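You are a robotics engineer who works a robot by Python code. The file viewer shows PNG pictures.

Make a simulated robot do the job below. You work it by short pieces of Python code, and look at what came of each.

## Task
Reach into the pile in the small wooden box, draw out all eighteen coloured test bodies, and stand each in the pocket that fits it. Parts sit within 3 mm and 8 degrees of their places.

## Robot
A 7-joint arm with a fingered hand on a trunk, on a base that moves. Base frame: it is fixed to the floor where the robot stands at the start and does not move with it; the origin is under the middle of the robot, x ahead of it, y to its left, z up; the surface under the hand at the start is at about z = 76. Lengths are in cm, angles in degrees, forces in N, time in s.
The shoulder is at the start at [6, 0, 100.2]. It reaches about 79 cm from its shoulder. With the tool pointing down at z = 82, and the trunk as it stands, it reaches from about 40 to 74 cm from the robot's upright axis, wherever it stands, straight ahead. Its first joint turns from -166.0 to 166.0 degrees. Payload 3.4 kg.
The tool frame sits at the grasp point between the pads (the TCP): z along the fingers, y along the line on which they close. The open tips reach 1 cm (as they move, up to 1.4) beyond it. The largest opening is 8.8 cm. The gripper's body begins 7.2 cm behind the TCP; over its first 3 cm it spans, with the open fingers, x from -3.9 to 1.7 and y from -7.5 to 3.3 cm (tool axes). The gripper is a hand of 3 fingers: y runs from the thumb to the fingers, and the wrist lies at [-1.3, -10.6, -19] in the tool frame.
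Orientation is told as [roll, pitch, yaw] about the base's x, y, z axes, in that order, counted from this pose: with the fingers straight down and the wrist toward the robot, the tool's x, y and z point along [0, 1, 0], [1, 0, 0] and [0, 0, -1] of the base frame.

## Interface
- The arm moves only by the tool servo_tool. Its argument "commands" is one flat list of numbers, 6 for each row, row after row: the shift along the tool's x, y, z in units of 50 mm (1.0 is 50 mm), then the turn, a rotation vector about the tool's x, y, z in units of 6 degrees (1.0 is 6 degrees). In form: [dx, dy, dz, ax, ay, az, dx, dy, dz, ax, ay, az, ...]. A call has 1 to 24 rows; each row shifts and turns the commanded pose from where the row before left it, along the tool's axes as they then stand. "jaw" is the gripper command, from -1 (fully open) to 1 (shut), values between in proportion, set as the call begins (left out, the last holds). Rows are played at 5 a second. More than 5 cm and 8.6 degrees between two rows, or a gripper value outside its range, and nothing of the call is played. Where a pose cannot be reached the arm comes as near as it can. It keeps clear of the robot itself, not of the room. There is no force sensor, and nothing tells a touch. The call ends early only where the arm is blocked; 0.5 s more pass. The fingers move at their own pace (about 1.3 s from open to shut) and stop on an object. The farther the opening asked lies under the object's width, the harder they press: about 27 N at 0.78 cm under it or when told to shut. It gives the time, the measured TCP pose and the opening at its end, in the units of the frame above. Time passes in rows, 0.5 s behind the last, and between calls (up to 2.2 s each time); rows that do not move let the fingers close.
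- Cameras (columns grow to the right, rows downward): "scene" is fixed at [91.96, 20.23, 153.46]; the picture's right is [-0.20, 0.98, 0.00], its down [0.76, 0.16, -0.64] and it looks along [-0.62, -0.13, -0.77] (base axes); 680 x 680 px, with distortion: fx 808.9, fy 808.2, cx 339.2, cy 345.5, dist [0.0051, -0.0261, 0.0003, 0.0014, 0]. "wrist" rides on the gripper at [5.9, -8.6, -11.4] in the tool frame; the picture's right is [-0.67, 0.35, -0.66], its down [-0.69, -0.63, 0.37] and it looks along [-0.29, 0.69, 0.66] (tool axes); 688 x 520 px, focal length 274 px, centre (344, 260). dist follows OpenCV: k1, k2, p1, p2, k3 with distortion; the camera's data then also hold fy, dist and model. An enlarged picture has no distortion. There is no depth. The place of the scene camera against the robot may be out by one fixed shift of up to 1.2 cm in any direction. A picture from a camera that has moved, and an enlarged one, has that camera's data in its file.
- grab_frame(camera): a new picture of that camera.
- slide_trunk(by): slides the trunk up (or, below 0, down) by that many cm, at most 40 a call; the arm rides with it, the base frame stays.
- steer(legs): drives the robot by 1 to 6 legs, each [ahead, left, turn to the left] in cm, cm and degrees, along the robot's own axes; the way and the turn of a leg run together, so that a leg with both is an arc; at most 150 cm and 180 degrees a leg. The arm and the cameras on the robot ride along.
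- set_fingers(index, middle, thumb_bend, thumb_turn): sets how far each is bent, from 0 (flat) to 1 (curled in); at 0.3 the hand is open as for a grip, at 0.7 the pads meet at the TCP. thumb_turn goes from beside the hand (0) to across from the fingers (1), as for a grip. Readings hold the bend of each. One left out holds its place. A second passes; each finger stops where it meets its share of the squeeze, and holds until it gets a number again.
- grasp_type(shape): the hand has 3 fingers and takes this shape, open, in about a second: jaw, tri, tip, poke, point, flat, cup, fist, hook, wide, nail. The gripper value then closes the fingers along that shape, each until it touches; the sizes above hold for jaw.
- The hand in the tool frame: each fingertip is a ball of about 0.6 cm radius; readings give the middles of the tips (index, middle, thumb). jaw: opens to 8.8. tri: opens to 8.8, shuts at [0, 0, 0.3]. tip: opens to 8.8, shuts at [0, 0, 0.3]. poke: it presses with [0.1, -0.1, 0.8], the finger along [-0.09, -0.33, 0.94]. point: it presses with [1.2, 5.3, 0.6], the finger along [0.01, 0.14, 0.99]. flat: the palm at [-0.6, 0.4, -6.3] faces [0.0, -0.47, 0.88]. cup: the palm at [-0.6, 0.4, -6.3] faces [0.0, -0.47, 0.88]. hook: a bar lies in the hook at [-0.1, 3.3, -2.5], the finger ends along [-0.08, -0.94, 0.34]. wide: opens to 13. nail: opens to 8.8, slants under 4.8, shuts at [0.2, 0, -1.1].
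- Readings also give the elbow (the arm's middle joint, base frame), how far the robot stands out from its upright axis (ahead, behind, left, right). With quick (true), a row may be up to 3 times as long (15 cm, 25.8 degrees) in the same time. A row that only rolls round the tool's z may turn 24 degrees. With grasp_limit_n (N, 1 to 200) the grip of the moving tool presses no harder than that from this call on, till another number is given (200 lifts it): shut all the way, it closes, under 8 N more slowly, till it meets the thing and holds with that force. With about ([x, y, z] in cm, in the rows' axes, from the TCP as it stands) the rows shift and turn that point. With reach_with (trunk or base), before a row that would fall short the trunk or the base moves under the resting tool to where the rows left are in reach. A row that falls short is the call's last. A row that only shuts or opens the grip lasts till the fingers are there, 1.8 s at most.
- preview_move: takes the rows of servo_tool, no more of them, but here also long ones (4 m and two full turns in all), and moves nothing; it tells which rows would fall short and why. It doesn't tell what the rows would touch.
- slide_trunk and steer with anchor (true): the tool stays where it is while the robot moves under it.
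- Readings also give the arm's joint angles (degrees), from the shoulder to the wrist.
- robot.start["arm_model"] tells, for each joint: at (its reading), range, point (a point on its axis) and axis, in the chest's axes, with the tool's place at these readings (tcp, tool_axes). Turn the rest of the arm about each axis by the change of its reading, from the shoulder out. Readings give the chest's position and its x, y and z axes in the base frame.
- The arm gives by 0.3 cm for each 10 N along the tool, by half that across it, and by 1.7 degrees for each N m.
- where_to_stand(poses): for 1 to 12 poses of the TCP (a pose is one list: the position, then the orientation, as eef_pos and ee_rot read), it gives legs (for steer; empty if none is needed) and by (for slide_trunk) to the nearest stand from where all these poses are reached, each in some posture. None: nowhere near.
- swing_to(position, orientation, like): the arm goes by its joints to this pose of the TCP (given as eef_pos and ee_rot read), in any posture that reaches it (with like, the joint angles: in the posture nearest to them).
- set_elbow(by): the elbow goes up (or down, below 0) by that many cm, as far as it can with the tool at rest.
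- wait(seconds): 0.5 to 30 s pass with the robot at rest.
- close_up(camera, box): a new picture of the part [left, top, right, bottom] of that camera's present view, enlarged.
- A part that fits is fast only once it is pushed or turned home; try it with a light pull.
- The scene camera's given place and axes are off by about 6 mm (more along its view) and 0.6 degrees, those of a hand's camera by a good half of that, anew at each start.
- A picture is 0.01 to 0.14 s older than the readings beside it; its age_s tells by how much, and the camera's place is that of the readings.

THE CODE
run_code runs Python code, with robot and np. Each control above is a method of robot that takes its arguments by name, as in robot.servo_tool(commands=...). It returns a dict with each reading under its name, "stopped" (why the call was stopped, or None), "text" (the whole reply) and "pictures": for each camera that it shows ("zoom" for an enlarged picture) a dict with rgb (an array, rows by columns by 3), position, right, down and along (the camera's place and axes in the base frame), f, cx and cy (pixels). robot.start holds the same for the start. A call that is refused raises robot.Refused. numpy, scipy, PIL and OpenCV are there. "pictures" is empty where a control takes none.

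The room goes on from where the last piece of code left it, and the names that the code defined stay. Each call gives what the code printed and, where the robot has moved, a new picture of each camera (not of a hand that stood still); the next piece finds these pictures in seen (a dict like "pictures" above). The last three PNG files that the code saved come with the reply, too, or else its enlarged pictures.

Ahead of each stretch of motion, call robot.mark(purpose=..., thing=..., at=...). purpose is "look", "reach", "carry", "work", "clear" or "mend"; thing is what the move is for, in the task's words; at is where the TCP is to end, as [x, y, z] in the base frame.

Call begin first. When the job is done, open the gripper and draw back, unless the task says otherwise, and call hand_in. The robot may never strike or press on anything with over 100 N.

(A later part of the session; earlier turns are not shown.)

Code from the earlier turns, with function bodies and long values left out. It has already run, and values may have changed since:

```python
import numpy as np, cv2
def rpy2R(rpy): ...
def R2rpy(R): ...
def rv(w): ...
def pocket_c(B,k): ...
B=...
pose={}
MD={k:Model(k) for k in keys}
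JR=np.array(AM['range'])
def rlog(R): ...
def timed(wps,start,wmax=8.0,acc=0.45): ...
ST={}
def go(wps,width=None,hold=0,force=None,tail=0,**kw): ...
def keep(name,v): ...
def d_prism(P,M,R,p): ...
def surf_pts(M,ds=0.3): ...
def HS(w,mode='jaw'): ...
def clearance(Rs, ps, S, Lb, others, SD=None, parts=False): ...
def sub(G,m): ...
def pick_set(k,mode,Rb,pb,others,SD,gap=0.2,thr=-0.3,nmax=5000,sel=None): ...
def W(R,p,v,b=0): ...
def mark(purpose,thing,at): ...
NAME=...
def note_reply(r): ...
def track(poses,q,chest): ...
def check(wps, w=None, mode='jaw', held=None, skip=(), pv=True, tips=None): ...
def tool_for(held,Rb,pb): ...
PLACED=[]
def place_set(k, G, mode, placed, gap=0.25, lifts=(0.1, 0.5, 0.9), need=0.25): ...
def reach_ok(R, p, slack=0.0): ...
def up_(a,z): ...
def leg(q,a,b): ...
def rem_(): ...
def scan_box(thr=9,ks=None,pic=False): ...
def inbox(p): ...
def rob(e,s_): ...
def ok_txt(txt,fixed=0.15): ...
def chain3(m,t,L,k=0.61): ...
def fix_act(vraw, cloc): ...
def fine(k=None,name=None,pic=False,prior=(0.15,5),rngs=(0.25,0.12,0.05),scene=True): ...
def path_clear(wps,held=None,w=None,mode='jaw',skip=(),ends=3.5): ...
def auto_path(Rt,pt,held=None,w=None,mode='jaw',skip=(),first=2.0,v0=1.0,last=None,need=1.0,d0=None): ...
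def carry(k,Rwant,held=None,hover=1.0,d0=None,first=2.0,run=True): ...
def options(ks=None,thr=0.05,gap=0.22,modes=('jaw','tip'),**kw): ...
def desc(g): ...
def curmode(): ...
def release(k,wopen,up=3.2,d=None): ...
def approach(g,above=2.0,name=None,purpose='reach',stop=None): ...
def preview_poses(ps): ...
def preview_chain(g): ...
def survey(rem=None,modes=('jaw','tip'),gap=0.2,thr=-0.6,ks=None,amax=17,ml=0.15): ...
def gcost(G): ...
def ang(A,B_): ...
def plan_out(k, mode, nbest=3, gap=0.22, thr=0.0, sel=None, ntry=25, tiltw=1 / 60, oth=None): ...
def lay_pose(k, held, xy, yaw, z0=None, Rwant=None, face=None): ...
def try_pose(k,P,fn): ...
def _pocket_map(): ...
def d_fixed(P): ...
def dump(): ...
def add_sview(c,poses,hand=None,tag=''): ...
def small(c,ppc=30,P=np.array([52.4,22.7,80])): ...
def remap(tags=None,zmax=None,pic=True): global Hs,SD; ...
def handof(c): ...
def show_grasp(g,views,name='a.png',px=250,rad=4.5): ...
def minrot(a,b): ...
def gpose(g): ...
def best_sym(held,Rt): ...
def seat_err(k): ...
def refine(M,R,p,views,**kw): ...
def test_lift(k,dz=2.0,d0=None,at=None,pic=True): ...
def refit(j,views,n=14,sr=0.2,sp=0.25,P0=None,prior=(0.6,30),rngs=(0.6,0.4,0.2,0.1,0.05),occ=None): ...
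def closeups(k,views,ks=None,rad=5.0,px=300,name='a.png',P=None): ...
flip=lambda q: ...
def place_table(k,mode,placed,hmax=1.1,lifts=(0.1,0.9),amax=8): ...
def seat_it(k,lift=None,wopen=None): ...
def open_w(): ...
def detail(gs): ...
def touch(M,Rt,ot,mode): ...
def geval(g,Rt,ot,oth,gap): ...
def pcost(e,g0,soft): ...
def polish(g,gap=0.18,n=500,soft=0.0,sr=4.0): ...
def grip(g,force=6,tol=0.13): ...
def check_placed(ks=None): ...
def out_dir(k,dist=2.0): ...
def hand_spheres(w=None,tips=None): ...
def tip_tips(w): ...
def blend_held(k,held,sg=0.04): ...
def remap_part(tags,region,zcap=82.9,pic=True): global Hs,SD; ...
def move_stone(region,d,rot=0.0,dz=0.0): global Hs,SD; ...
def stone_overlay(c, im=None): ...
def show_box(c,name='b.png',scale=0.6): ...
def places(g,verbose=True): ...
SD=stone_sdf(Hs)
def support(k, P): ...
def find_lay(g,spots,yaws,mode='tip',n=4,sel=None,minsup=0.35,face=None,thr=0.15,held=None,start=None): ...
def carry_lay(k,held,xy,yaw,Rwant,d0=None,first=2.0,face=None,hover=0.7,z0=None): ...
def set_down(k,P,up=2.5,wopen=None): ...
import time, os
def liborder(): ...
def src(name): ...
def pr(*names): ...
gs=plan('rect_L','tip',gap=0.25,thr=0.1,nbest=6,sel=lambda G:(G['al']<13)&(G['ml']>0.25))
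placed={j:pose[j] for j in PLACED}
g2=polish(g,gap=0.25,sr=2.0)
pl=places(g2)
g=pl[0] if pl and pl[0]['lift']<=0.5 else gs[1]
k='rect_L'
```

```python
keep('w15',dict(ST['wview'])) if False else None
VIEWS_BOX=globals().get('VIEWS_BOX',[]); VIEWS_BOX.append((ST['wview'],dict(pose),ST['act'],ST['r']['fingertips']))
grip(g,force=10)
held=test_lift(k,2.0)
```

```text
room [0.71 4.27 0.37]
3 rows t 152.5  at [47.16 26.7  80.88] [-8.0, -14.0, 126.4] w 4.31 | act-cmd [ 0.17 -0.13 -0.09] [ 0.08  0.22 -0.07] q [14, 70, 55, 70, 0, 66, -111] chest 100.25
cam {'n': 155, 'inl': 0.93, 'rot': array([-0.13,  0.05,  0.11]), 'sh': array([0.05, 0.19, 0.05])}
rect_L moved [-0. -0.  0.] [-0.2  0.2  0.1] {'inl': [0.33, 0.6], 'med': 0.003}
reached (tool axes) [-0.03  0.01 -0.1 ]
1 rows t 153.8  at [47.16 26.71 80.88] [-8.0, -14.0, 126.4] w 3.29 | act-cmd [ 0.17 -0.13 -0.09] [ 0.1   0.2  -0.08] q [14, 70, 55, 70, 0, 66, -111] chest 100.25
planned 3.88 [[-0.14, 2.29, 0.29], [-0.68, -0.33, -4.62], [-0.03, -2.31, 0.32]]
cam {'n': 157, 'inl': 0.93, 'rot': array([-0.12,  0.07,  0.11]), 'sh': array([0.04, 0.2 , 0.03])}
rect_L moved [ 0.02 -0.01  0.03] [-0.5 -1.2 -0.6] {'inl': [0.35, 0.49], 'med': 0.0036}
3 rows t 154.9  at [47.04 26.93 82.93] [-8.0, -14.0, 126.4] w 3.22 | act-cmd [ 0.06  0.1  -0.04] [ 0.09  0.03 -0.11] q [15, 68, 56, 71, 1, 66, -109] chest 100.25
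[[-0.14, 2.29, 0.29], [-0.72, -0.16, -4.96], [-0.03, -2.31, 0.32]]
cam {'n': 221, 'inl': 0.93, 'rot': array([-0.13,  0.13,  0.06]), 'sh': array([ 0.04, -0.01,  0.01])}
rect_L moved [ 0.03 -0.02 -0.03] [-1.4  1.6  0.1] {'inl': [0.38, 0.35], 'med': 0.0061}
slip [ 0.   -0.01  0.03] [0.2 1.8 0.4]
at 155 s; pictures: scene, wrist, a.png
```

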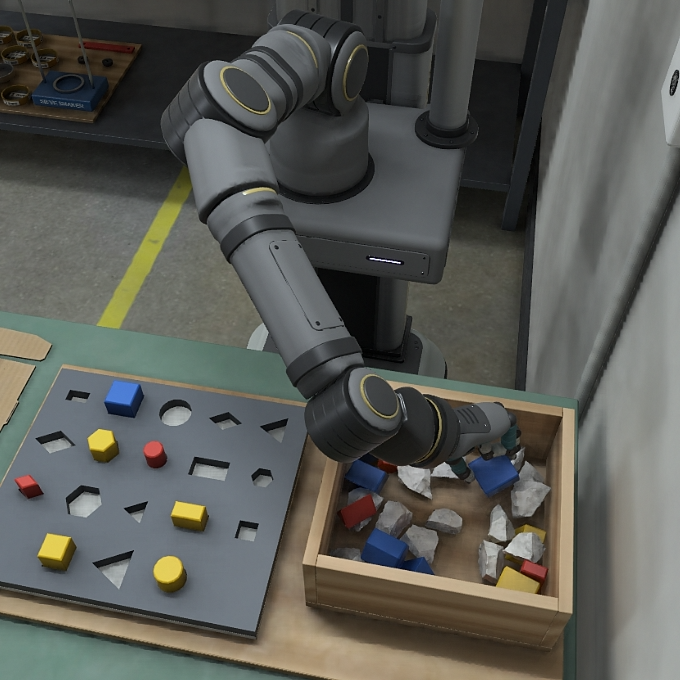

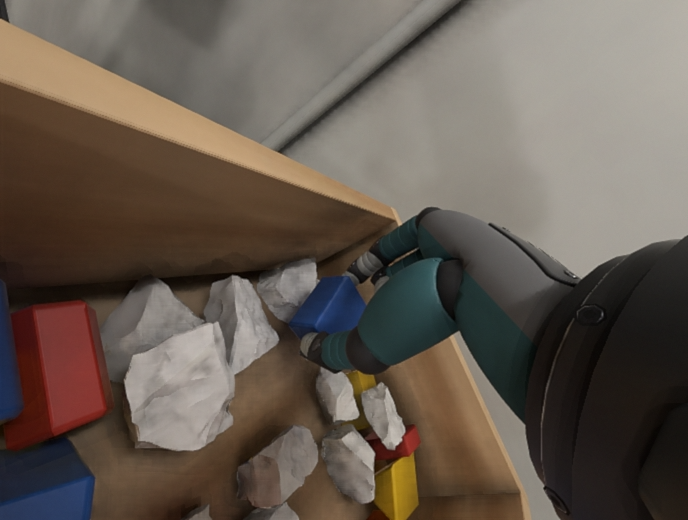

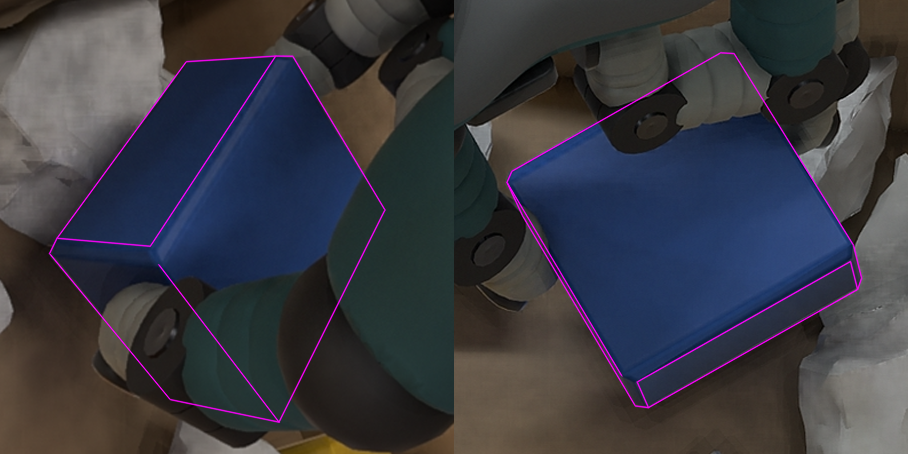

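```python
VIEWS_BOX.append((ST['wview'],dict(pose),ST['act'],ST['r']['fingertips']))
wps=carry(k,g['Rp'],held,first=0,run=False)
for w_ in wps: print(R2rpy(w_[0]).round(),w_[1].round(1),w_[2:])
ps=timed(wps,ST['cmd']); Q,worst,ac=track(ps,ST['q'],ST['chest']); print(Q[::2].round().astype(int))
pr('arm_clear','fk','timed')
```

```text
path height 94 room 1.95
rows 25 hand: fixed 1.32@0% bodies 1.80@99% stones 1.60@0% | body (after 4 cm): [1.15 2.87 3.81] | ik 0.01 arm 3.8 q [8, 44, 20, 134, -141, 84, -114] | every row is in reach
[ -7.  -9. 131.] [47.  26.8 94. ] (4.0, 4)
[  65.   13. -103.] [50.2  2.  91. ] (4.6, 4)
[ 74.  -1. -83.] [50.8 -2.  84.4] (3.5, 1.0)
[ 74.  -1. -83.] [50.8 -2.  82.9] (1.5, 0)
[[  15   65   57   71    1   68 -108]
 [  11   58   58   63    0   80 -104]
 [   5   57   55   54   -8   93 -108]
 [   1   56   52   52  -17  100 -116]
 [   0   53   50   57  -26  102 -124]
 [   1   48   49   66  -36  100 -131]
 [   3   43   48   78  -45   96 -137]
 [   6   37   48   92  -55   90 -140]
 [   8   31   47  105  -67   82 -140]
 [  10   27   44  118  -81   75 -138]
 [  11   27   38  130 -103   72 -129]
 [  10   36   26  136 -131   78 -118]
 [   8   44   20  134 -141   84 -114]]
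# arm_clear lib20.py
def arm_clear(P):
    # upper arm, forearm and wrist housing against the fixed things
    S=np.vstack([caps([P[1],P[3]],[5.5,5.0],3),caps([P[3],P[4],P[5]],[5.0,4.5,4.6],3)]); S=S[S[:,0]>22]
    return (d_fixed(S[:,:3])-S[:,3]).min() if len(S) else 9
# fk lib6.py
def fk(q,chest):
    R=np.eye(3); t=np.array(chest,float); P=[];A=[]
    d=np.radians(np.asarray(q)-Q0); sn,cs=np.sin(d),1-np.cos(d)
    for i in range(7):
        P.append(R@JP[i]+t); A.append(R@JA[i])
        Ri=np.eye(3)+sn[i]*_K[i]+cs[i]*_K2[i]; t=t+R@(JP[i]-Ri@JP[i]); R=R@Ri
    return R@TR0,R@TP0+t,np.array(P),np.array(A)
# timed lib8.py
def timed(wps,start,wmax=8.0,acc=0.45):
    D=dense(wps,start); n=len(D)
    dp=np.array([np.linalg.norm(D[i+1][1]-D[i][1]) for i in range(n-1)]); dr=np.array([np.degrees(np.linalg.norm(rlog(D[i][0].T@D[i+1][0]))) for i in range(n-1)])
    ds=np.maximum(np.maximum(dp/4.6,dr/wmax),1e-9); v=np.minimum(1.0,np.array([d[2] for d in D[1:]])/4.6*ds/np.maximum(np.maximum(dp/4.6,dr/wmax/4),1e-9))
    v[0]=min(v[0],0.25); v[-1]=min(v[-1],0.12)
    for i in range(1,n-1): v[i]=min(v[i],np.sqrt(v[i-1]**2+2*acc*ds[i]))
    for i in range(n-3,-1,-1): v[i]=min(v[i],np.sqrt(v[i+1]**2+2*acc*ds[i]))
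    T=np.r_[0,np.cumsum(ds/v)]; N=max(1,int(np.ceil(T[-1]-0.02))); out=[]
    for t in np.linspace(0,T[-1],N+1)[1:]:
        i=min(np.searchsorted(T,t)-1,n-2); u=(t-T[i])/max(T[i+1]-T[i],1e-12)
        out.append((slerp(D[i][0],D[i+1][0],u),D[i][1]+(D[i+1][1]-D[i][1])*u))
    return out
at 155 s; pictures: scene, wrist
```

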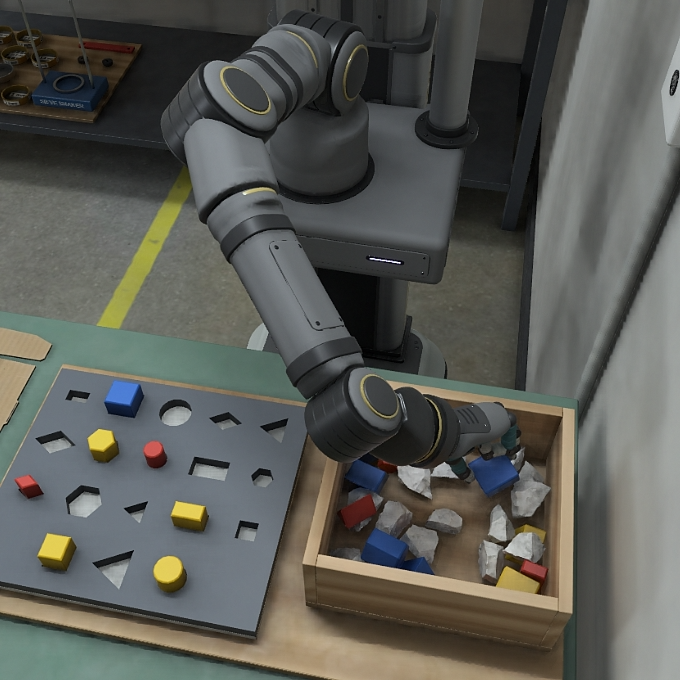

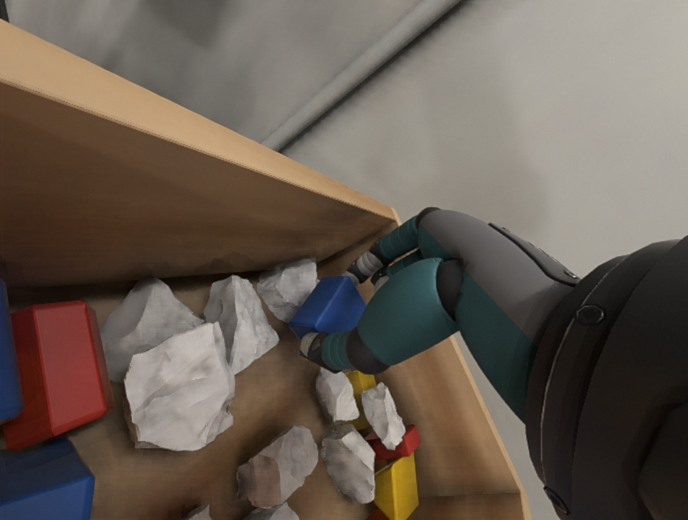

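```python
held=carry(k,g['Rp'],held,first=0)
```

```text
path height 94 room 1.95
rows 25 hand: fixed 1.32@0% bodies 1.80@99% stones 1.60@0% | body (after 4 cm): [1.15 2.87 3.81] | ik 0.01 arm 3.8 q [8, 44, 20, 134, -141, 84, -114] | every row is in reach
13 rows t 159.1  at [49.02 12.6  92.12] [27.8, 25.6, -160.3] w 3.28 | act-cmd [ 0.16  0.13 -0.18] [ 0.29  0.26 -0.09] q [1, 42, 45, 78, -43, 95, -138] chest 100.25
12 rows t 162.2  at [50.63 -1.94 82.73] [74.0, -0.9, -82.8] w 3.24 | act-cmd [-0.13  0.03 -0.19] [ 0.02 -0.11 -0.24] q [4, 44, 17, 134, -140, 83, -112] chest 100.4
[[0.01, 2.23, 0.27], [-0.72, -0.16, -4.96], [0.07, -2.32, 0.29]]
cam {'n': 413, 'inl': 0.82, 'rot': array([-0.05,  0.2 , -0.06]), 'sh': array([-0.07, -0.03, -0.17])} body {'inl': [0.42, 0.86], 'med': 0.0038}
off seat [array([-0.23, -0.11,  2.17]), array([0.54, 0.03, 1.54])]
at 162 s; pictures: scene, wrist, a.png
```

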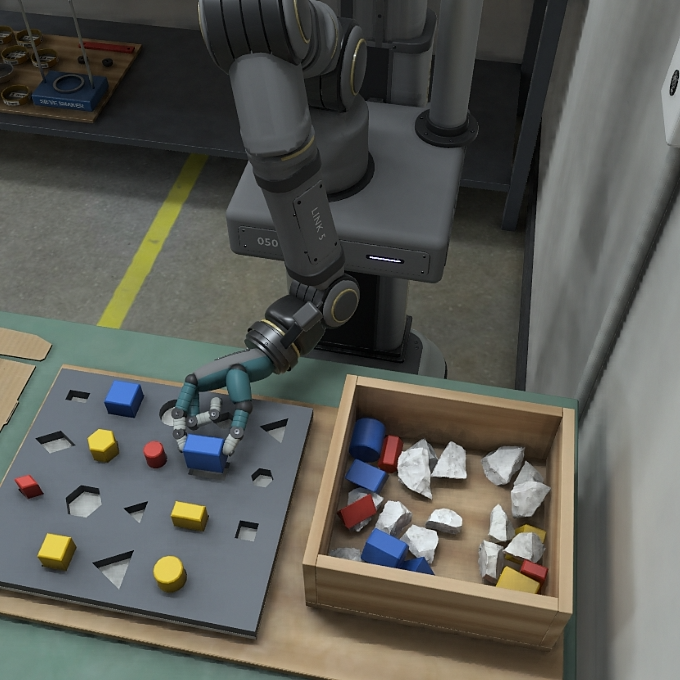

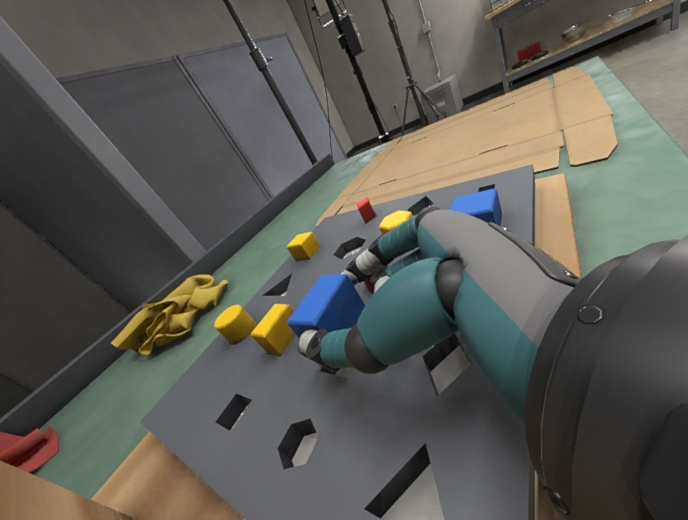

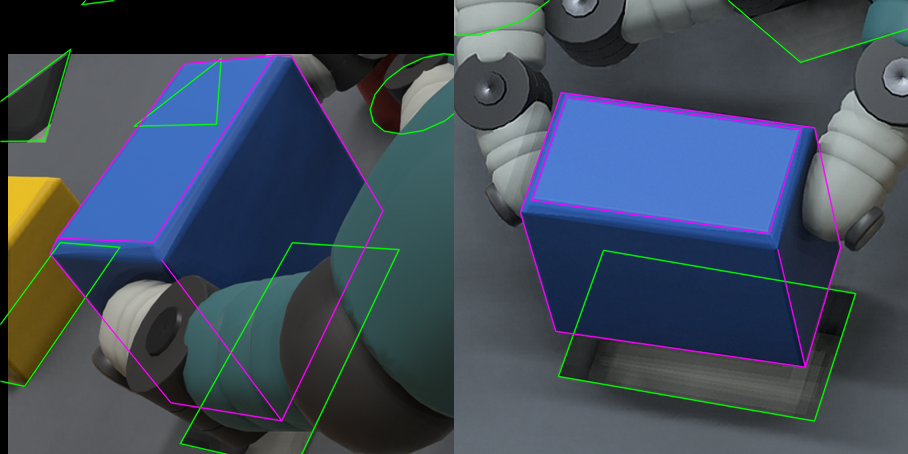

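```python
seat_it(k)
c=scan_box(pic=True)
```

```text
lift 0.1 room 0.47
error before [-0.23 -0.11  2.17] [0.5 0.  1.5]
4 rows t 163.5  at [51.13 -1.72 80.63] [73.6, -1.3, -84.1] w 3.23 | act-cmd [ 0.14  0.12 -0.22] [0.09 0.19 0.08] q [3, 50, 16, 130, -138, 84, -111] chest 100.4
cam {'n': 513, 'inl': 0.87, 'rot': array([-0.06,  0.14, -0.16]), 'sh': array([-0.22, -0.05, -0.05])} body {'inl': [0.41, 0.42], 'med': 0.0042}
left [0.08 0.02 0.11] [-2.   1.8  0.9]
IN 8
moved: [('tri_L', 0.04), ('sq_S', 'hidden?')]
at 163 s; pictures: scene, wrist, b.png
```

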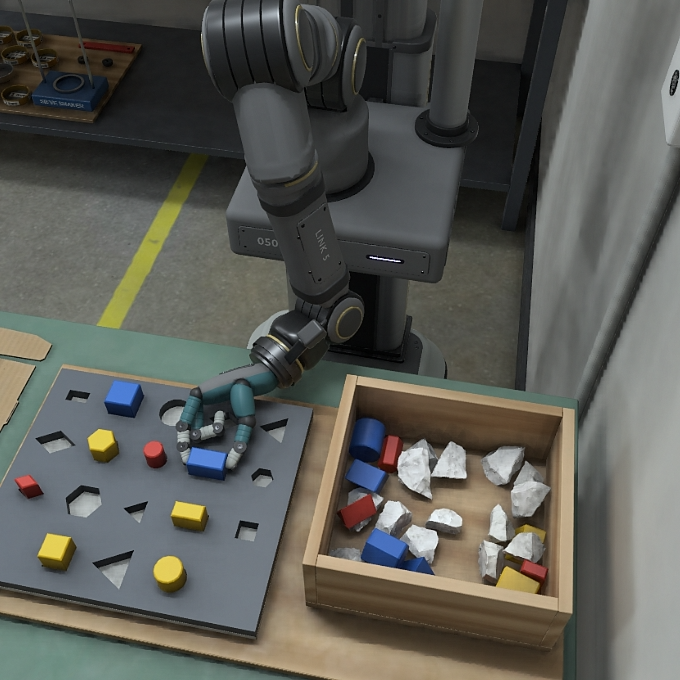

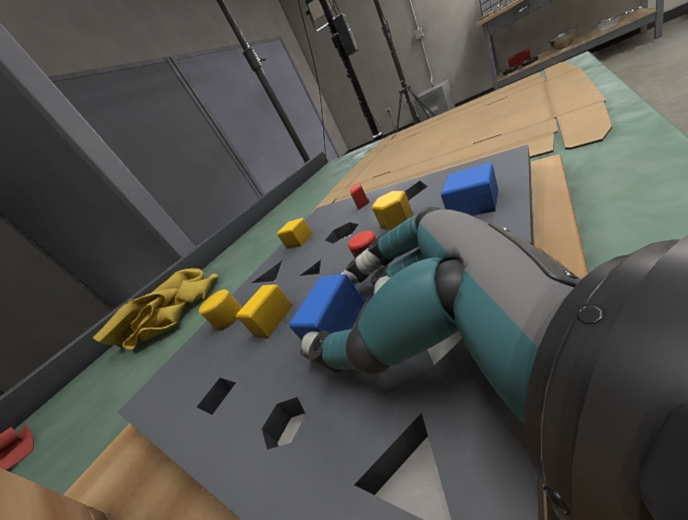

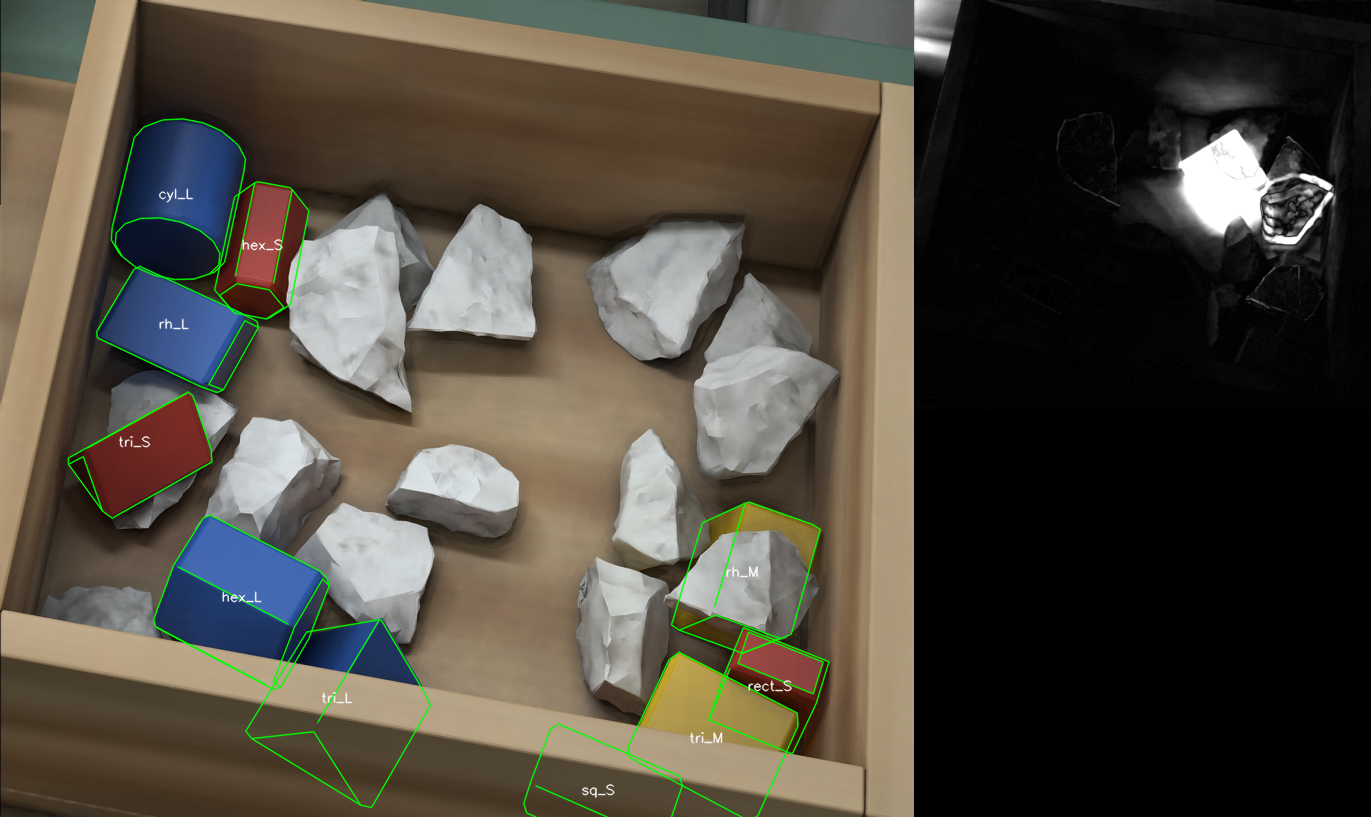

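```python
k='hex_L'
go_=plan_out(k,'tip',6,gap=0.18,thr=-0.25)
pg=[polish(g_,n=400) for g_ in go_[:4]]
print({j:pocket_c(B,j)[:2].round(1).tolist() for j in B['pk'] if j not in PLACED})
pr('lay_pose','support','try_pose','end_grasps','touch','tip_tips','tip_spheres')
```

```text
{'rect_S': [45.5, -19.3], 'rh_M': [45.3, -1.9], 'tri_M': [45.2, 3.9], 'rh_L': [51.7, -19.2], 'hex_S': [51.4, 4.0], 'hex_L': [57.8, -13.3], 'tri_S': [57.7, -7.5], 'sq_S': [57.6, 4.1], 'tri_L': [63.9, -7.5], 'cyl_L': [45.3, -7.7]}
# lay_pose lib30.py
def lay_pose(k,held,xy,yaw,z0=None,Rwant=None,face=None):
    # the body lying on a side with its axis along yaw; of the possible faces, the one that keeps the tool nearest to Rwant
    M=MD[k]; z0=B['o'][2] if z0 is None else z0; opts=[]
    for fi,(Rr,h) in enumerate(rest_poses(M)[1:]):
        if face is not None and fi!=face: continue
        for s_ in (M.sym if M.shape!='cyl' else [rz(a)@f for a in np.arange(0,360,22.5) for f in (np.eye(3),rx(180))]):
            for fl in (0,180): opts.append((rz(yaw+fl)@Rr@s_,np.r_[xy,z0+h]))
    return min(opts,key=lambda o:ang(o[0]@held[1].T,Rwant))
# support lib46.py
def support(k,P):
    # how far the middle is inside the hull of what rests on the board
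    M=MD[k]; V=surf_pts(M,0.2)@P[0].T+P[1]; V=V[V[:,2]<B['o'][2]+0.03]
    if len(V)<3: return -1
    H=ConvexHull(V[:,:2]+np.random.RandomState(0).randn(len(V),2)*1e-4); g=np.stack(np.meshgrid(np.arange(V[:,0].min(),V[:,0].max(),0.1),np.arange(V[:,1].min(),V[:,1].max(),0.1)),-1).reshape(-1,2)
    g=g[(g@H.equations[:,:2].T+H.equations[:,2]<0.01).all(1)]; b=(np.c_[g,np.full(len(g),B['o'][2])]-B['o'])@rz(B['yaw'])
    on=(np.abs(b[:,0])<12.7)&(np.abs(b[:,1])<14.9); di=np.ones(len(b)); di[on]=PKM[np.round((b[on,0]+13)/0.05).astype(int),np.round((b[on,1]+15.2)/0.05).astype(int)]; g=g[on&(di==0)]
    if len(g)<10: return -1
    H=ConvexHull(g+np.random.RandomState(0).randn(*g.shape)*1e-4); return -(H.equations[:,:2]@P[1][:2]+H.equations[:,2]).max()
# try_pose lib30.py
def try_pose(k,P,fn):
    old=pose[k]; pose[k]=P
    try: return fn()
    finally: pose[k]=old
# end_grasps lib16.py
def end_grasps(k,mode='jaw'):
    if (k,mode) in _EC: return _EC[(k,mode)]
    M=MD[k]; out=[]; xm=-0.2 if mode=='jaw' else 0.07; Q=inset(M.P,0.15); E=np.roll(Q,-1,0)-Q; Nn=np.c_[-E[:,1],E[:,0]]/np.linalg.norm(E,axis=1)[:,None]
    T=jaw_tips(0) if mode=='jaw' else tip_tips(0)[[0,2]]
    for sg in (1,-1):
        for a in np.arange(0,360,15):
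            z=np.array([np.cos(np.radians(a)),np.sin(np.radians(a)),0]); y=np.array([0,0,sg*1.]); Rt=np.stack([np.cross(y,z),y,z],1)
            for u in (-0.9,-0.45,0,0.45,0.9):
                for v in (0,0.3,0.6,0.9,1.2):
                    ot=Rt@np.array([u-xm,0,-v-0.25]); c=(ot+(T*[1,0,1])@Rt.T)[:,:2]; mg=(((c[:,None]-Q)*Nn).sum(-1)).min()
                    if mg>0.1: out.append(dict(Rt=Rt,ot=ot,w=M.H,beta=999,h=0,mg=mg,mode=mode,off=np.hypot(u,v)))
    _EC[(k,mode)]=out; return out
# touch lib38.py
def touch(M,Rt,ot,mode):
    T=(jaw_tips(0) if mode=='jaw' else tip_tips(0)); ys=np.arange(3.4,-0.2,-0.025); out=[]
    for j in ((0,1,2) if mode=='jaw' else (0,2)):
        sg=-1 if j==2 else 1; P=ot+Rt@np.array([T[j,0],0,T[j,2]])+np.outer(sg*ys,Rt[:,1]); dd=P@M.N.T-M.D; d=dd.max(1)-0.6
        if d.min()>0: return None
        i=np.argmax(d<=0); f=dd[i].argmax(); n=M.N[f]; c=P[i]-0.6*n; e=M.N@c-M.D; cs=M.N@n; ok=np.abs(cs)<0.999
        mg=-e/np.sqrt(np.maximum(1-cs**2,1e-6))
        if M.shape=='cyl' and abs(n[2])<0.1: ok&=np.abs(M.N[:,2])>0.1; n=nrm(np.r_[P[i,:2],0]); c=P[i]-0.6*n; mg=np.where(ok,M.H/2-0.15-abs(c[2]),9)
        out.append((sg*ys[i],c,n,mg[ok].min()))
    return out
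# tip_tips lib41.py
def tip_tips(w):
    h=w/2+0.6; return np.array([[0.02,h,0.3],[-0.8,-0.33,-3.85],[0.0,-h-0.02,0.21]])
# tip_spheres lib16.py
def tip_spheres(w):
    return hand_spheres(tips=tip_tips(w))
at 163 s; pictures: none, as the robot has not moved
```

```python
for g_ in pg: print(g_['parts'].round(2),'al %.0f mg %.2f'%(g_['al'],g_['mg']),R2rpy(g_['R']).round(),g_['p'].round(2),g_['q1'].round())
```

```text
at 163 s; pictures: none, as the robot has not moved
```

```python
oth={j:pose[j] for j in pose if j!=k}
G=pick_set(k,'tip',*pose[k],oth,SD,gap=0.18,thr=-0.25,sel=lambda G:G['al']<20)
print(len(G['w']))
ok=reach_ok(G['R'],G['p']); 
for i in np.argsort(-G['cl'])[:25]:
    l=leg(ST['q'],ST['act'],(G['R'][i],G['p'][i]))
    print(ok[i],G['cl'][i].round(2),G['mg'][i].round(2),R2rpy(G['R'][i]).round(),G['p'][i].round(1),l[0].round(),np.round(l[1:],1))
pr('reach_ok')
```

```text
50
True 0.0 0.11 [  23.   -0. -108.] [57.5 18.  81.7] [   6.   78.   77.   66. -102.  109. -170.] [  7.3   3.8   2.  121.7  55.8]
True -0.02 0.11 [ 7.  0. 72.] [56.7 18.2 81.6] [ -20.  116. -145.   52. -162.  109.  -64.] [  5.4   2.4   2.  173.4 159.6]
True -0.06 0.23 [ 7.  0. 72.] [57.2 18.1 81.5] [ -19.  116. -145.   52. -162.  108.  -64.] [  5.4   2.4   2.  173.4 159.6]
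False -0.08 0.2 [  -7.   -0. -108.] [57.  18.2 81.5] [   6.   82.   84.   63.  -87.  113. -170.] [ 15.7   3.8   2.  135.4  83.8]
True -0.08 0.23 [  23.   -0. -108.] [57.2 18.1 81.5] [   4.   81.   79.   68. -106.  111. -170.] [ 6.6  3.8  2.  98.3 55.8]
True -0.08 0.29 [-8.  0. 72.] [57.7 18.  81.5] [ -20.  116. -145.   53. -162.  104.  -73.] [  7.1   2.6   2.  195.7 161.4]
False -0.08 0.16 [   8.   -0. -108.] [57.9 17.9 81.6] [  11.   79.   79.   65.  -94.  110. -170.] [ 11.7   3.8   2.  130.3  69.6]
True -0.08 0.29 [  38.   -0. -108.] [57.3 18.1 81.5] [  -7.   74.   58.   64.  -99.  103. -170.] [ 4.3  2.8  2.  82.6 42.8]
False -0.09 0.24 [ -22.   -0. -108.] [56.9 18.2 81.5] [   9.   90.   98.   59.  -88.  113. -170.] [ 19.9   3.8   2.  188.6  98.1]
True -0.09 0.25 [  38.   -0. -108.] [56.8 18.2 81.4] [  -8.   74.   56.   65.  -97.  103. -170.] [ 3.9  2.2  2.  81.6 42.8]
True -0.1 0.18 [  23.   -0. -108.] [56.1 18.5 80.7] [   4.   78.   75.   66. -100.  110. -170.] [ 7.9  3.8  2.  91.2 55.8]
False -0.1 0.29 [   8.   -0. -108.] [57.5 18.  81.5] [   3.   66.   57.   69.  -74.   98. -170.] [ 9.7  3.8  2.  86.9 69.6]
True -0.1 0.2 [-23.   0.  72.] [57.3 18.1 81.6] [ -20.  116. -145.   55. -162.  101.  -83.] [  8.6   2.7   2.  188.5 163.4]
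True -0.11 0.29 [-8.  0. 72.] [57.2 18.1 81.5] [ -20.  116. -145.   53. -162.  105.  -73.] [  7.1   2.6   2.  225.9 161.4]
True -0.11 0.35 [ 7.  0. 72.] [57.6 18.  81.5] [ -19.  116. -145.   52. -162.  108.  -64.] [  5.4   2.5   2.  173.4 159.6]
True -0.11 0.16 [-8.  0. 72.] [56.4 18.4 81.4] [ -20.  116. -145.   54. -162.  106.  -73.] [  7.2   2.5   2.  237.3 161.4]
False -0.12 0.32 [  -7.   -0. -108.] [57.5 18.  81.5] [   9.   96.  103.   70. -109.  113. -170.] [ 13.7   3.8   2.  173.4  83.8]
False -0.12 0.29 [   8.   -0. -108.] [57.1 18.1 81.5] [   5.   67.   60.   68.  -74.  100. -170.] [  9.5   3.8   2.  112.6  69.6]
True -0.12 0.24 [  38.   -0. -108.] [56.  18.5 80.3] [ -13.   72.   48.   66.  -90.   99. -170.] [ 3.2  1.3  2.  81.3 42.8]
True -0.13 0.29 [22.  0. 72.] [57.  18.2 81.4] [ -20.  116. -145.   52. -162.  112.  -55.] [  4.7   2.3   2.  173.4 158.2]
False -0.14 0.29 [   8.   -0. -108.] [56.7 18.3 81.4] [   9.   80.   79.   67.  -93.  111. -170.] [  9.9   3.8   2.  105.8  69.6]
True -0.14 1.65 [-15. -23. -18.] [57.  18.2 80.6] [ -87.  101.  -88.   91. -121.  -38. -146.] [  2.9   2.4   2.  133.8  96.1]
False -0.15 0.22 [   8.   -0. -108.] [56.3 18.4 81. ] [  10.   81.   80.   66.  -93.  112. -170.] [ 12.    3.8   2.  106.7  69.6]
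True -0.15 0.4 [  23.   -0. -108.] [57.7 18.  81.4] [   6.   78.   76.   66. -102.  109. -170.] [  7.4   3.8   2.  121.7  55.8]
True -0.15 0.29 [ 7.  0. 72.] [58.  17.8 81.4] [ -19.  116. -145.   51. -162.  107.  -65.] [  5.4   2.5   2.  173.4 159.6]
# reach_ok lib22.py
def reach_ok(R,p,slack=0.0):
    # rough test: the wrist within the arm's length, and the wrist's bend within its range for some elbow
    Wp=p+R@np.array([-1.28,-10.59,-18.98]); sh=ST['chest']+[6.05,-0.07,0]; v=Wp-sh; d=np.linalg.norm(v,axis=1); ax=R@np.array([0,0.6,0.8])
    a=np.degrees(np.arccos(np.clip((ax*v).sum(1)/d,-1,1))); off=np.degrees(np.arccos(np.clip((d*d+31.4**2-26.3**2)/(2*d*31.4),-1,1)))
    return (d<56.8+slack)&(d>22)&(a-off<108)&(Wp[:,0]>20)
at 163 s; pictures: none, as the robot has not moved
```

```python
open('/workdir/runs/start0/lib48.py','w').write('''
def slerp2(A,Bm,u,long=False):
    w=rlog(A.T@Bm); a=np.linalg.norm(w)
    if long: w=w/a*(a-2*np.pi)
    return A@rv(w*u)
def leg1(q,a,b,long=False):
    th=np.degrees(np.linalg.norm(rlog(a[0].T@b[0]))); th=360-th if long else th; n=max(3,int(th/15)+1); A=up_(a,91); Bp=up_(b,91)
    Q,worst,ac=track([up_(a,90)]+[(slerp2(a[0],b[0],u,long),A[1]+(Bp[1]-A[1])*u) for u in np.linspace(0,1,n+1)[1:]]+[b],q,ST['chest']); lim=np.minimum(Q-JR[:,0],JR[:,1]-Q).min()
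    return Q[-1],worst,ac,lim,np.abs(np.diff(np.vstack([q,Q]),axis=0)).sum(0).max(),th
def leg(q,a,b):
    l=leg1(q,a,b)
    if (l[1]>0.15 or l[2]<0.5) and l[5]>120:
        m=leg1(q,a,b,True)
        if m[1]<0.15 and m[2]>0.5: return m
    return l
def long_path(Rt,pt,held=None,w=None,mode='tip',skip=(),last=2.0,zs=(90,91.5,93,95,97),need=1.0,long=True,first=0,d0=None):
    R_,p_=ST['act']; best=None; a,b=inbox(p_),inbox(pt); f=lambda u:slerp2(R_,Rt,u,long)
    for zt in zs:
        d=pt-p_; d[2]=0; wps=[W(R_,p_+first*(np.array([0,0,1.]) if d0 is None else d0),1.0,0.8)] if first>0 else []
        wps+=[W(f(0.03 if a else 0.12),np.r_[(p_+(0 if a else 0.1)*d)[:2],zt if a else zt-2],4.0,4),W(f(0.5),np.r_[(p_+0.5*d)[:2],zt],4.6,4),W(f(0.97 if b else 0.88),np.r_[(pt-(0 if b else 0.1)*d)[:2],zt if b else zt-2],4.6,4)]
        wps+=[W(Rt,pt+[0,0,last],3.5,1.0),W(Rt,pt,1.5)]; c=path_clear(wps,held,w,mode,skip)
        if best is None or c>best[0]+0.05: best=(c,wps,zt)
        if c>need: break
    print('path height',best[2],'room %.2f'%best[0]); return best[1]
def route(Rt,pt,held=None,w=None,mode='tip',skip=(),first=0,last=2.0,d0=None):
    if leg(ST['q'],ST['act'],(Rt,pt))[5]>180: return long_path(Rt,pt,held,w,mode,skip,last or 1.0,first=first,d0=d0)
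    return auto_path(Rt,pt,held,w=w,mode=mode,skip=skip,first=first,last=last,d0=d0)
def approach(g,above=2.0,name=None,purpose='reach',stop=None,run=True):
    R,p=gpose(g) if g['k'] in pose else (g['R'],g['p']); tgt=p+g['d1']*above; nm=NAME.get(g['k'],g['k'])
    if g['mode']!=curmode():
        hov=np.r_[tgt[:2],max(tgt[2]+6,90.5 if inbox(tgt) else 0)]; wps=route(R,hov,last=None); assert ok_txt(check(wps),0.0)
        c=clearance(R[None],hov[None],*HS(8.8,'jaw'),{},None)[0]; assert c>0.3,c
        mark(purpose,nm,p); go(wps); note_reply(robot.grasp_type(shape=g['mode']))
        wps=[W(R,tgt+[0,0,2],3.0,1),W(R,tgt,1.5)]; assert ok_txt(check(wps,w=g['wo'],mode=g['mode']),0.0); go(wps,width=g['wo'],hold=1)
    else:
        wps=route(R,tgt,w=g['wo'],mode=g['mode']); txt=check(wps,w=g['wo'],mode=g['mode'])
        if not run: return wps
        assert ok_txt(txt,0.0); mark(purpose,nm,p); go(wps,width=g['wo'])
''')
exec(open('/workdir/runs/start0/lib48.py').read())
go_=plan_out(k,'tip',6,gap=0.18,thr=-0.25)
pg=[polish(g_,n=400) for g_ in go_[:5]]
for g_ in pg: print(g_['parts'].round(2),'al %.0f mg %.2f'%(g_['al'],g_['mg']),R2rpy(g_['R']).round(),g_['p'].round(2),g_['q1'].round())
```

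```text
hex_L tip cost 2.12 cl -0.08 al 0 cv 0 mg 0.29/1.00 beta 999 h 0.00 w 3.61 lift 0.0 pick [-8  0 72] place 
hex_L tip cost 2.56 cl -0.18 al 0 cv 0 mg 0.36/1.00 beta 999 h 0.00 w 3.61 lift 0.0 pick [-23   0  72] place 
polished: room [ 0.9  -0.03  1.02] al 3 mg 0.37 w 3.58 open 3.95 ecc 0.01 turned 3 [-7. -2. 74.]
polished: room [ 0.89 -0.13  1.12] al 3 mg 0.50 w 3.58 open 4.05 ecc 0.06 turned 3 [-23.  -2.  75.]
[ 0.9  -0.03  1.02] al 3 mg 0.37 [-7. -2. 74.] [57.8  17.88 81.45] [ 23.  57.  51.  82. -17.  32. -60.]
[ 0.89 -0.13  1.12] al 3 mg 0.50 [-23.  -2.  75.] [56.82 18.14 81.19] [ 21.  47.  45.  99. -24.   9. -55.]
at 163 s; pictures: none, as the robot has not moved
```

```python
g=pg[0]; t0=time.time()
spots=[(60.5,-7.6),(58,-7.6),(63,-7.6),(54.5,4),(60.5,4),(48,4),(48,1),(45.5,1),(45.5,-4.5),(64,4)]
lays=find_lay(g,spots,[0,45,90,135],n=8)
print(time.time()-t0)
```

```text
[48  4] 90 lay [ 1. -3. 91.] total 0.45 hex_L tip cost -0.14 cl 0.43 al 0 cv 0 mg 1.65/0.50 beta -40 h 1.80 w 3.29 lift 0.5 pick [ 50 -30   0] place [-40   0   1]
      [ 97. 101.  66. 125.  20.   7. -92.] [-40.  57. -53. 103.  29.  -0. -26.]
[45.5 -4.5] 135 lay [  1.  -3. 136.] total 0.63 hex_L tip cost -0.06 cl 0.34 al 0 cv 0 mg 0.60/0.50 beta -45 h 0.75 w 3.29 lift 0.1 pick [ 45 -30  45] place [-45   0  61]
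      [ 68.  81.  54.  76.  16.  77. -82.] [  74.   60.   60.  109.   -9.   -1. -116.]
[54.5  4. ] 90 lay [ 1. -3. 91.] total 0.85 hex_L tip cost 0.31 cl 0.41 al 1 cv 0 mg 1.25/0.35 beta -50 h 1.40 w 3.29 lift 0.1 pick [ 40 -30   0] place [-50   0   1]
      [ 85.  99.  72. 118.  10.  -5. -81.] [  -0.   43.    1.  102.   72.  -41. -103.]
[58.  -7.6] 45 lay [ 1. -3. 46.] total 0.93 hex_L tip cost 0.65 cl 0.27 al 1 cv 0 mg 0.60/0.35 beta -30 h 0.75 w 3.29 lift 0.1 pick [ 60  30 -45] place [-30   0 -59]
      [ 68.  56.  51. 106.  39.   5.  -1.] [ -6.  64. -13.  54. -37.  71.  65.]
[60.5 -7.6] 45 lay [ 1. -3. 46.] total 0.96 hex_L tip cost 0.66 cl 0.23 al 1 cv 0 mg 1.25/0.35 beta -40 h 1.40 w 3.29 lift 0.1 pick [ 50 -30 -45] place [-40   0   1]
      [ 83. 106.  71. 116. -20. -43. -44.] [  46.   58.   55.  103.   57.  -59. -120.]
[45.5  1. ] 0 lay [ 1. -3.  1.] total 0.99 hex_L tip cost 0.15 cl 0.37 al 0 cv 0 mg 1.25/0.50 beta -45 h 1.40 w 3.29 lift 0.1 pick [ 45  30 -90] place [-45   0   1]
      [ 96. -51. 104. 144. 118.  23.  29.] [135. -63. 122. 103.  22.   1. -15.]
[45.5 -4.5] 135 lay [  1.  -3. -44.] total 1.00 hex_L tip cost 0.04 cl 0.34 al 0 cv 0 mg 0.60/0.50 beta -45 h 0.75 w 3.29 lift 0.1 pick [ 45 -30  45] place [-45   0  61]
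      [-111.  -82. -125.   76.   14.   76.  -81.] [-106.  -60. -120.  109.  -21.   -1. -103.]
[45.5 -4.5] 90 lay [ 1. -3. 91.] total 1.02 hex_L tip cost 0.55 cl 0.26 al 1 cv 0 mg 0.90/0.35 beta -30 h 1.05 w 3.29 lift 0.1 pick [ 60 -30   0] place [-30   0   1]
      [ 98.  88.  58. 111.  30.  39. -90.] [-26.  44. -39. 103. -19.   1.  13.]
44.91922116279602
at 163 s; pictures: none, as the robot has not moved
```

```python
open('/workdir/runs/start0/lib49.py','w').write('''
def leg1(q,a,b,long=False):
    th=np.degrees(np.linalg.norm(rlog(a[0].T@b[0]))); th=360-th if long else th; n=max(3,int(th/15)+1); z=91 if inbox(a[1]) or inbox(b[1]) else max(a[1][2],b[1][2],86); A=up_(a,z); Bp=up_(b,z)
    Q,worst,ac=track([up_(a,z-1)]+[(slerp2(a[0],b[0],u,long),A[1]+(Bp[1]-A[1])*u) for u in np.linspace(0,1,n+1)[1:]]+[b],q,ST['chest']); lim=np.minimum(Q-JR[:,0],JR[:,1]-Q).min()
    return Q[-1],worst,ac,lim,np.abs(np.diff(np.vstack([q,Q]),axis=0)).sum(0).max(),th,Q[:,5].min()
def legcost(l): return l[4]/200+max(15-l[6],0)/30+max(12-l[3],0)/15+max(abs(l[0][0])-70,0)/60
def plan(k,mode,nbest=3,gap=0.2,thr=0.0,bmax=75,ntry=40,placed=None,sel=None,start=None,verbose=True,G=None):
    oth={j:pose[j] for j in pose if j!=k}; placed={j:pose[j] for j in PLACED} if placed is None else placed
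    if G is None: G=pick_set(k,mode,*pose[k],oth,SD,gap=gap,thr=thr,sel=lambda G:(np.abs(G['beta'])<=bmax)&(True if sel is None else sel(G)))
    n0=len(G['w'])
    if n0: G=sub(G,reach_ok(G['R'],G['p']))
    if len(G['w'])==0:
        if verbose: print(k,mode,'no grip',n0)
        return []
    G=sub(G,np.argsort(gcost(G))[:700]); R,p,lift=place_set(k,G,mode,placed); start=start or (ST['q'],ST['act'])
    C0=gcost(G)[:,None]+np.where(lift<2,lift*0.8,99); C=C0+(ang(R,G['R'][:,None])+ang(G['R'],start[1][0])[:,None])/200
    out=[];tried=[];bad=[]
    for f in np.argsort(C.ravel())[:3000]:
        i,j=np.unravel_index(f,C.shape)
        if C[i,j]>50 or len(tried)>=ntry: break
        if any(ang(G['R'][i],a)<12 and ang(R[i,j],b)<12 for a,b in tried) or any(ang(G['R'][i],a)<8 for a in bad): continue
        tried.append((G['R'][i],R[i,j])); pk=(G['R'][i],G['p'][i]); pl=(R[i,j],p[i,j])
        l1=leg(start[0],start[1],pk)
        if l1[1]>0.15 or l1[2]<0.5: bad.append(G['R'][i]); continue
        l2=leg(l1[0],pk,pl)
        if l2[1]>0.15 or l2[2]<0.5: continue
        g={n:v[i] for n,v in G.items()}; g.update(k=k,mode=mode,Rp=R[i,j],pp=p[i,j],lift=lift[i,j],cost=C0[i,j]+legcost(l1)+legcost(l2),q1=l1[0],q2=l2[0]); out.append(g)
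    out.sort(key=lambda g:g['cost']); out=out[:nbest]
    if verbose:
        for g in out: desc(g); print('     ',g['q1'].round(),g['q2'].round())
        if not out: print(k,mode,'grips',n0,len(G['w']),'placeable',int((lift<2).any(1).sum()),'tried',len(tried),'none')
    return out
def find_lay(g,spots,yaws,mode='tip',n=4,sel=None,minsup=0.35,face=None,thr=0.15,held=None,start=None,ntry=10,bmax=60,yr=(-60,150)):
    k=g['k']; held=held or (k,g['Rt'].T,-g['Rt'].T@g['ot']); out=[]; placed={j:pose[j] for j in PLACED}; start=start or (g['q1'],(g['R'],g['p']))
    for xy in spots:
        for yaw in yaws:
            for ywant in (yaw,yaw-180,yaw+180):
                if not yr[0]<=ywant<=yr[1]: continue
                P=lay_pose(k,held,np.array(xy,float),yaw,Rwant=rpy2R([0,0,ywant]),face=face); T=tool_for(held,*P)
                if support(k,P)<minsup or not reach_ok(T[0][None],T[1][None])[0]: continue
                Pk=surf_pts(MD[k],0.5)@P[0].T+P[1]
                if min(d_prism(Pk,MD[j],*placed[j]).min() for j in placed)<0.5 or clearance(T[0][None],T[1][None],*HS(round(g['w']+0.7,1),g['mode']),placed,None)[0]<0.15: continue
                l=leg(start[0],start[1],T)
                if l[1]>0.15 or l[2]<0.5: continue
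                o=try_pose(k,P,lambda:plan(k,mode,nbest=1,gap=0.25,thr=thr,start=(l[0],T),verbose=False,ntry=ntry,bmax=bmax,sel=sel or (lambda G:(G['al']<13)&(G['ml']>0.25))))
                if o: out.append((o[0]['cost']+legcost(l)+np.linalg.norm(np.array(xy)-pocket_c(B,k)[:2])/40,P,T,o[0],xy,yaw))
    out.sort(key=lambda o:o[0])
    for o in out[:n]: print(np.round(o[4],1),o[5],'lay',R2rpy(o[2][0]).round(),'total %.2f'%o[0],end=' '); desc(o[3]); print('     ',o[3]['q1'].round(),o[3]['q2'].round())
    return out
''')
exec(open('/workdir/runs/start0/lib49.py').read()); t0=time.time()
spots=[(60.5,-7.6),(63,-7.6),(54.5,4),(60.5,4),(48,3),(45.5,1),(45.5,-4.5),(64,4)]
lays=find_lay(g,spots,[30,60,90,120,150],n=8,yr=(20,150))
print(time.time()-t0)
```

```text
[45.5 -4.5] 90 lay [ 1. -3. 91.] total 0.85 hex_L tip cost 0.21 cl 0.24 al 1 cv 0 mg 0.60/0.35 beta -35 h 0.75 w 3.29 lift 0.1 pick [ 55  30 180] place [-35   0 121]
      [ 15.  57.  43.  90. -61.  96. -99.] [  53.   86.   72.   44.  -25.   87. -149.]
[45.5 -4.5] 30 lay [ 1. -3. 31.] total 1.00 hex_L tip cost 0.03 cl 0.41 al 0 cv 0 mg 0.60/0.65 beta 50 h 0.75 w 3.29 lift 0.1 pick [-40 -30 120] place [50  0  1]
      [  82.   96.   77.   86.  -17.   80. -136.] [ 64.  76.  52.  68.  12.  48. -37.]
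[45.5 -4.5] 120 lay [  1.  -3. 121.] total 1.03 hex_L tip cost 0.29 cl 0.27 al 1 cv 0 mg 0.90/0.35 beta -30 h 1.05 w 3.29 lift 0.1 pick [  60   30 -150] place [-30   0  61]
      [  20.   49.   47.  113.  -80.   87. -102.] [ 73.  64.  64.  98. -37.  20. -80.]
[54.5  4. ] 60 lay [ 1. -3. 61.] total 1.11 hex_L tip cost 0.52 cl 0.23 al 0 cv 0 mg 0.60/0.50 beta 50 h 0.75 w 3.29 lift 0.1 pick [-40  30 -30] place [50  0  1]
      [-14.  67.   4.  43. -35.  86.  31.] [ 62.  73.  46.  67.  20.  49. -41.]
[60.5 -7.6] 30 lay [ 1. -3. 31.] total 1.11 hex_L tip cost 0.81 cl 0.24 al 1 cv 0 mg 0.90/0.35 beta 40 h 1.05 w 3.29 lift 0.1 pick [-50  30 120] place [40  0  1]
      [  68.   77.   75.   88.  -42.   45. -150.] [ 63.  69.  49.  74.  12.  41. -39.]
[63.  -7.6] 30 lay [ 1. -3. 31.] total 1.15 hex_L tip cost 0.84 cl 0.24 al 1 cv 0 mg 0.90/0.35 beta 40 h 1.05 w 3.29 lift 0.1 pick [-50  30 120] place [40  0  1]
      [  62.   78.   74.   80.  -40.   47. -152.] [ 63.  68.  48.  74.  12.  41. -39.]
[48  3] 90 lay [ 1. -3. 91.] total 1.25 hex_L tip cost 0.54 cl 0.30 al 1 cv 0 mg 0.90/0.35 beta -30 h 1.05 w 3.29 lift 0.1 pick [ 60 -30   0] place [-30   0 121]
      [ 94.  98.  63. 117.  25.  23. -90.] [  48.   86.   71.   38.  -27.   91. -146.]
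[45.5  1. ] 150 lay [  1.  -3. 151.] total 1.25 hex_L tip cost 0.03 cl 0.41 al 0 cv 0 mg 0.60/0.65 beta -50 h 0.75 w 3.29 lift 0.5 pick [ 40 -30  60] place [-50   0 121]
      [ 59.  82.  56.  74.  10.  79. -83.] [  62.   90.   75.   53.  -21.   80. -160.]
42.70692467689514
at 163 s; pictures: none, as the robot has not moved
```

```python
release('rect_L',4.5,up=3.5)
wps=approach(g,run=False)
ps=timed(wps,ST['cmd']); Q,worst,ac=track(ps,ST['q'],ST['chest']); print(Q[::3].round().astype(int))
for w_ in wps: print(R2rpy(w_[0]).round(),w_[1].round(1),w_[2:])
```

```text
rows 3 hand: fixed 0.46@0% bodies 0.70@11% stones 8.28@0% | ik 0.01 arm 3.9 q [5, 41, 18, 134, -136, 81, -114]
5 rows t 166.0  at [51.07 -1.88 84.04] [73.6, -1.4, -84.1] w 4.48 | act-cmd [ 0.09 -0.04 -0.32] [ 0.09  0.22 -0.  ] q [4, 41, 18, 134, -136, 81, -114] chest 100.39
path height 91.5 room 2.08
rows 28 hand: fixed 1.09@99% bodies 1.11@99% stones 2.45@99% | ik 0.02 arm 3.9 q [27, 58, 56, 81, -18, 35, -61] | every row is in reach
[[   5   39   21  134 -132   80 -115]
 [   7   32   33  124 -104   77 -119]
 [   6   36   39  108  -83   80 -119]
 [   5   42   42   90  -67   85 -116]
 [   4   47   45   73  -55   89 -109]
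 [   4   52   47   60  -44   89  -99]
 [   8   55   51   55  -35   84  -87]
 [  15   54   55   61  -26   71  -73]
 [  25   53   59   74  -18   49  -61]
 [  27   58   56   81  -18   35  -61]]
[  74.   14. -102.] [51.7  0.1 89.8] (4.0, 4)
[ 32.  47. 174.] [54.3  8.  91.8] (4.6, 4)
[-8.  2. 78.] [57.7 17.8 91.8] (4.6, 4)
[-7. -2. 74.] [57.7 17.8 85.8] (3.5, 1.0)
[-7. -2. 74.] [57.7 17.8 83.8] (1.5, 0)
at 166 s; pictures: scene, wrist
```

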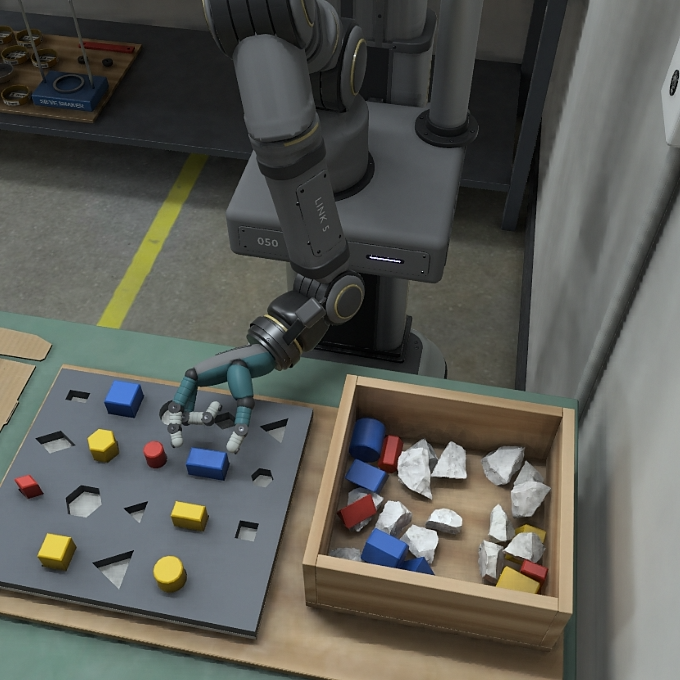

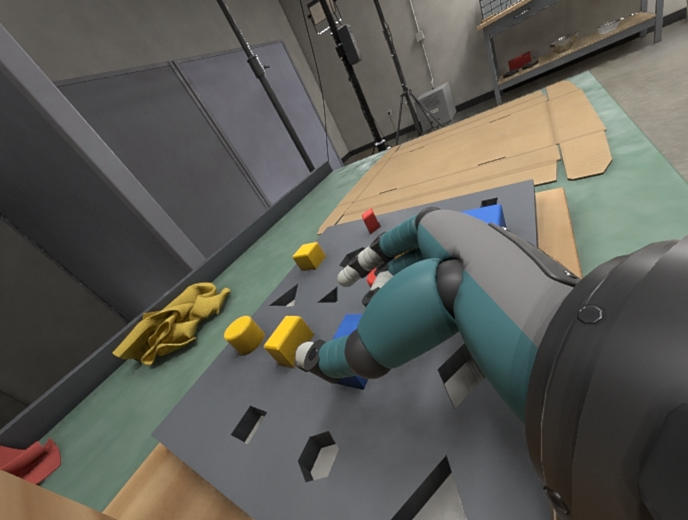

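```python
R,p=gpose(g); mark('reach',NAME[k],p)
w1=wps[:3]+[W(R,p+g['d1']*2+[0,0,4],3.5)]
print(len(timed(w1,ST['cmd'])),len(timed(w1,ST['cmd'],wmax=8.4)))
go(w1,width=g['wo'])
c=fine(k); VIEWS_BOX.append((c,dict(pose),ST['act'],ST['r']['fingertips']))
show_box(c,'b.png',0.9)
```

```text
27 26
14 rows t 169.3  at [54.71  8.85 91.64] [27.3, 46.6, 166.3] w 3.87 | act-cmd [ 0.19  0.29 -0.13] [ 0.25  0.05 -0.09] q [3, 49, 45, 68, -51, 90, -106] chest 100.39
13 rows t 172.5  at [57.86 17.98 87.62] [-6.8, -2.1, 73.4] w 3.87 | act-cmd [ 0.17  0.14 -0.15] [-0.11  0.34 -0.13] q [27, 55, 58, 79, -16, 40, -60] chest 100.28
cam {'n': 521, 'inl': 0.93, 'rot': array([ 0.16,  0.04, -0.02]), 'sh': array([ 0.  , -0.1 , -0.06])}
hex_L moved [ 0.    0.01 -0.  ] [ 0.5  0.3 -0.2] {'inl': [0.64, 0.62], 'med': 0.0039}
at 172 s; pictures: scene, wrist, b.png
```

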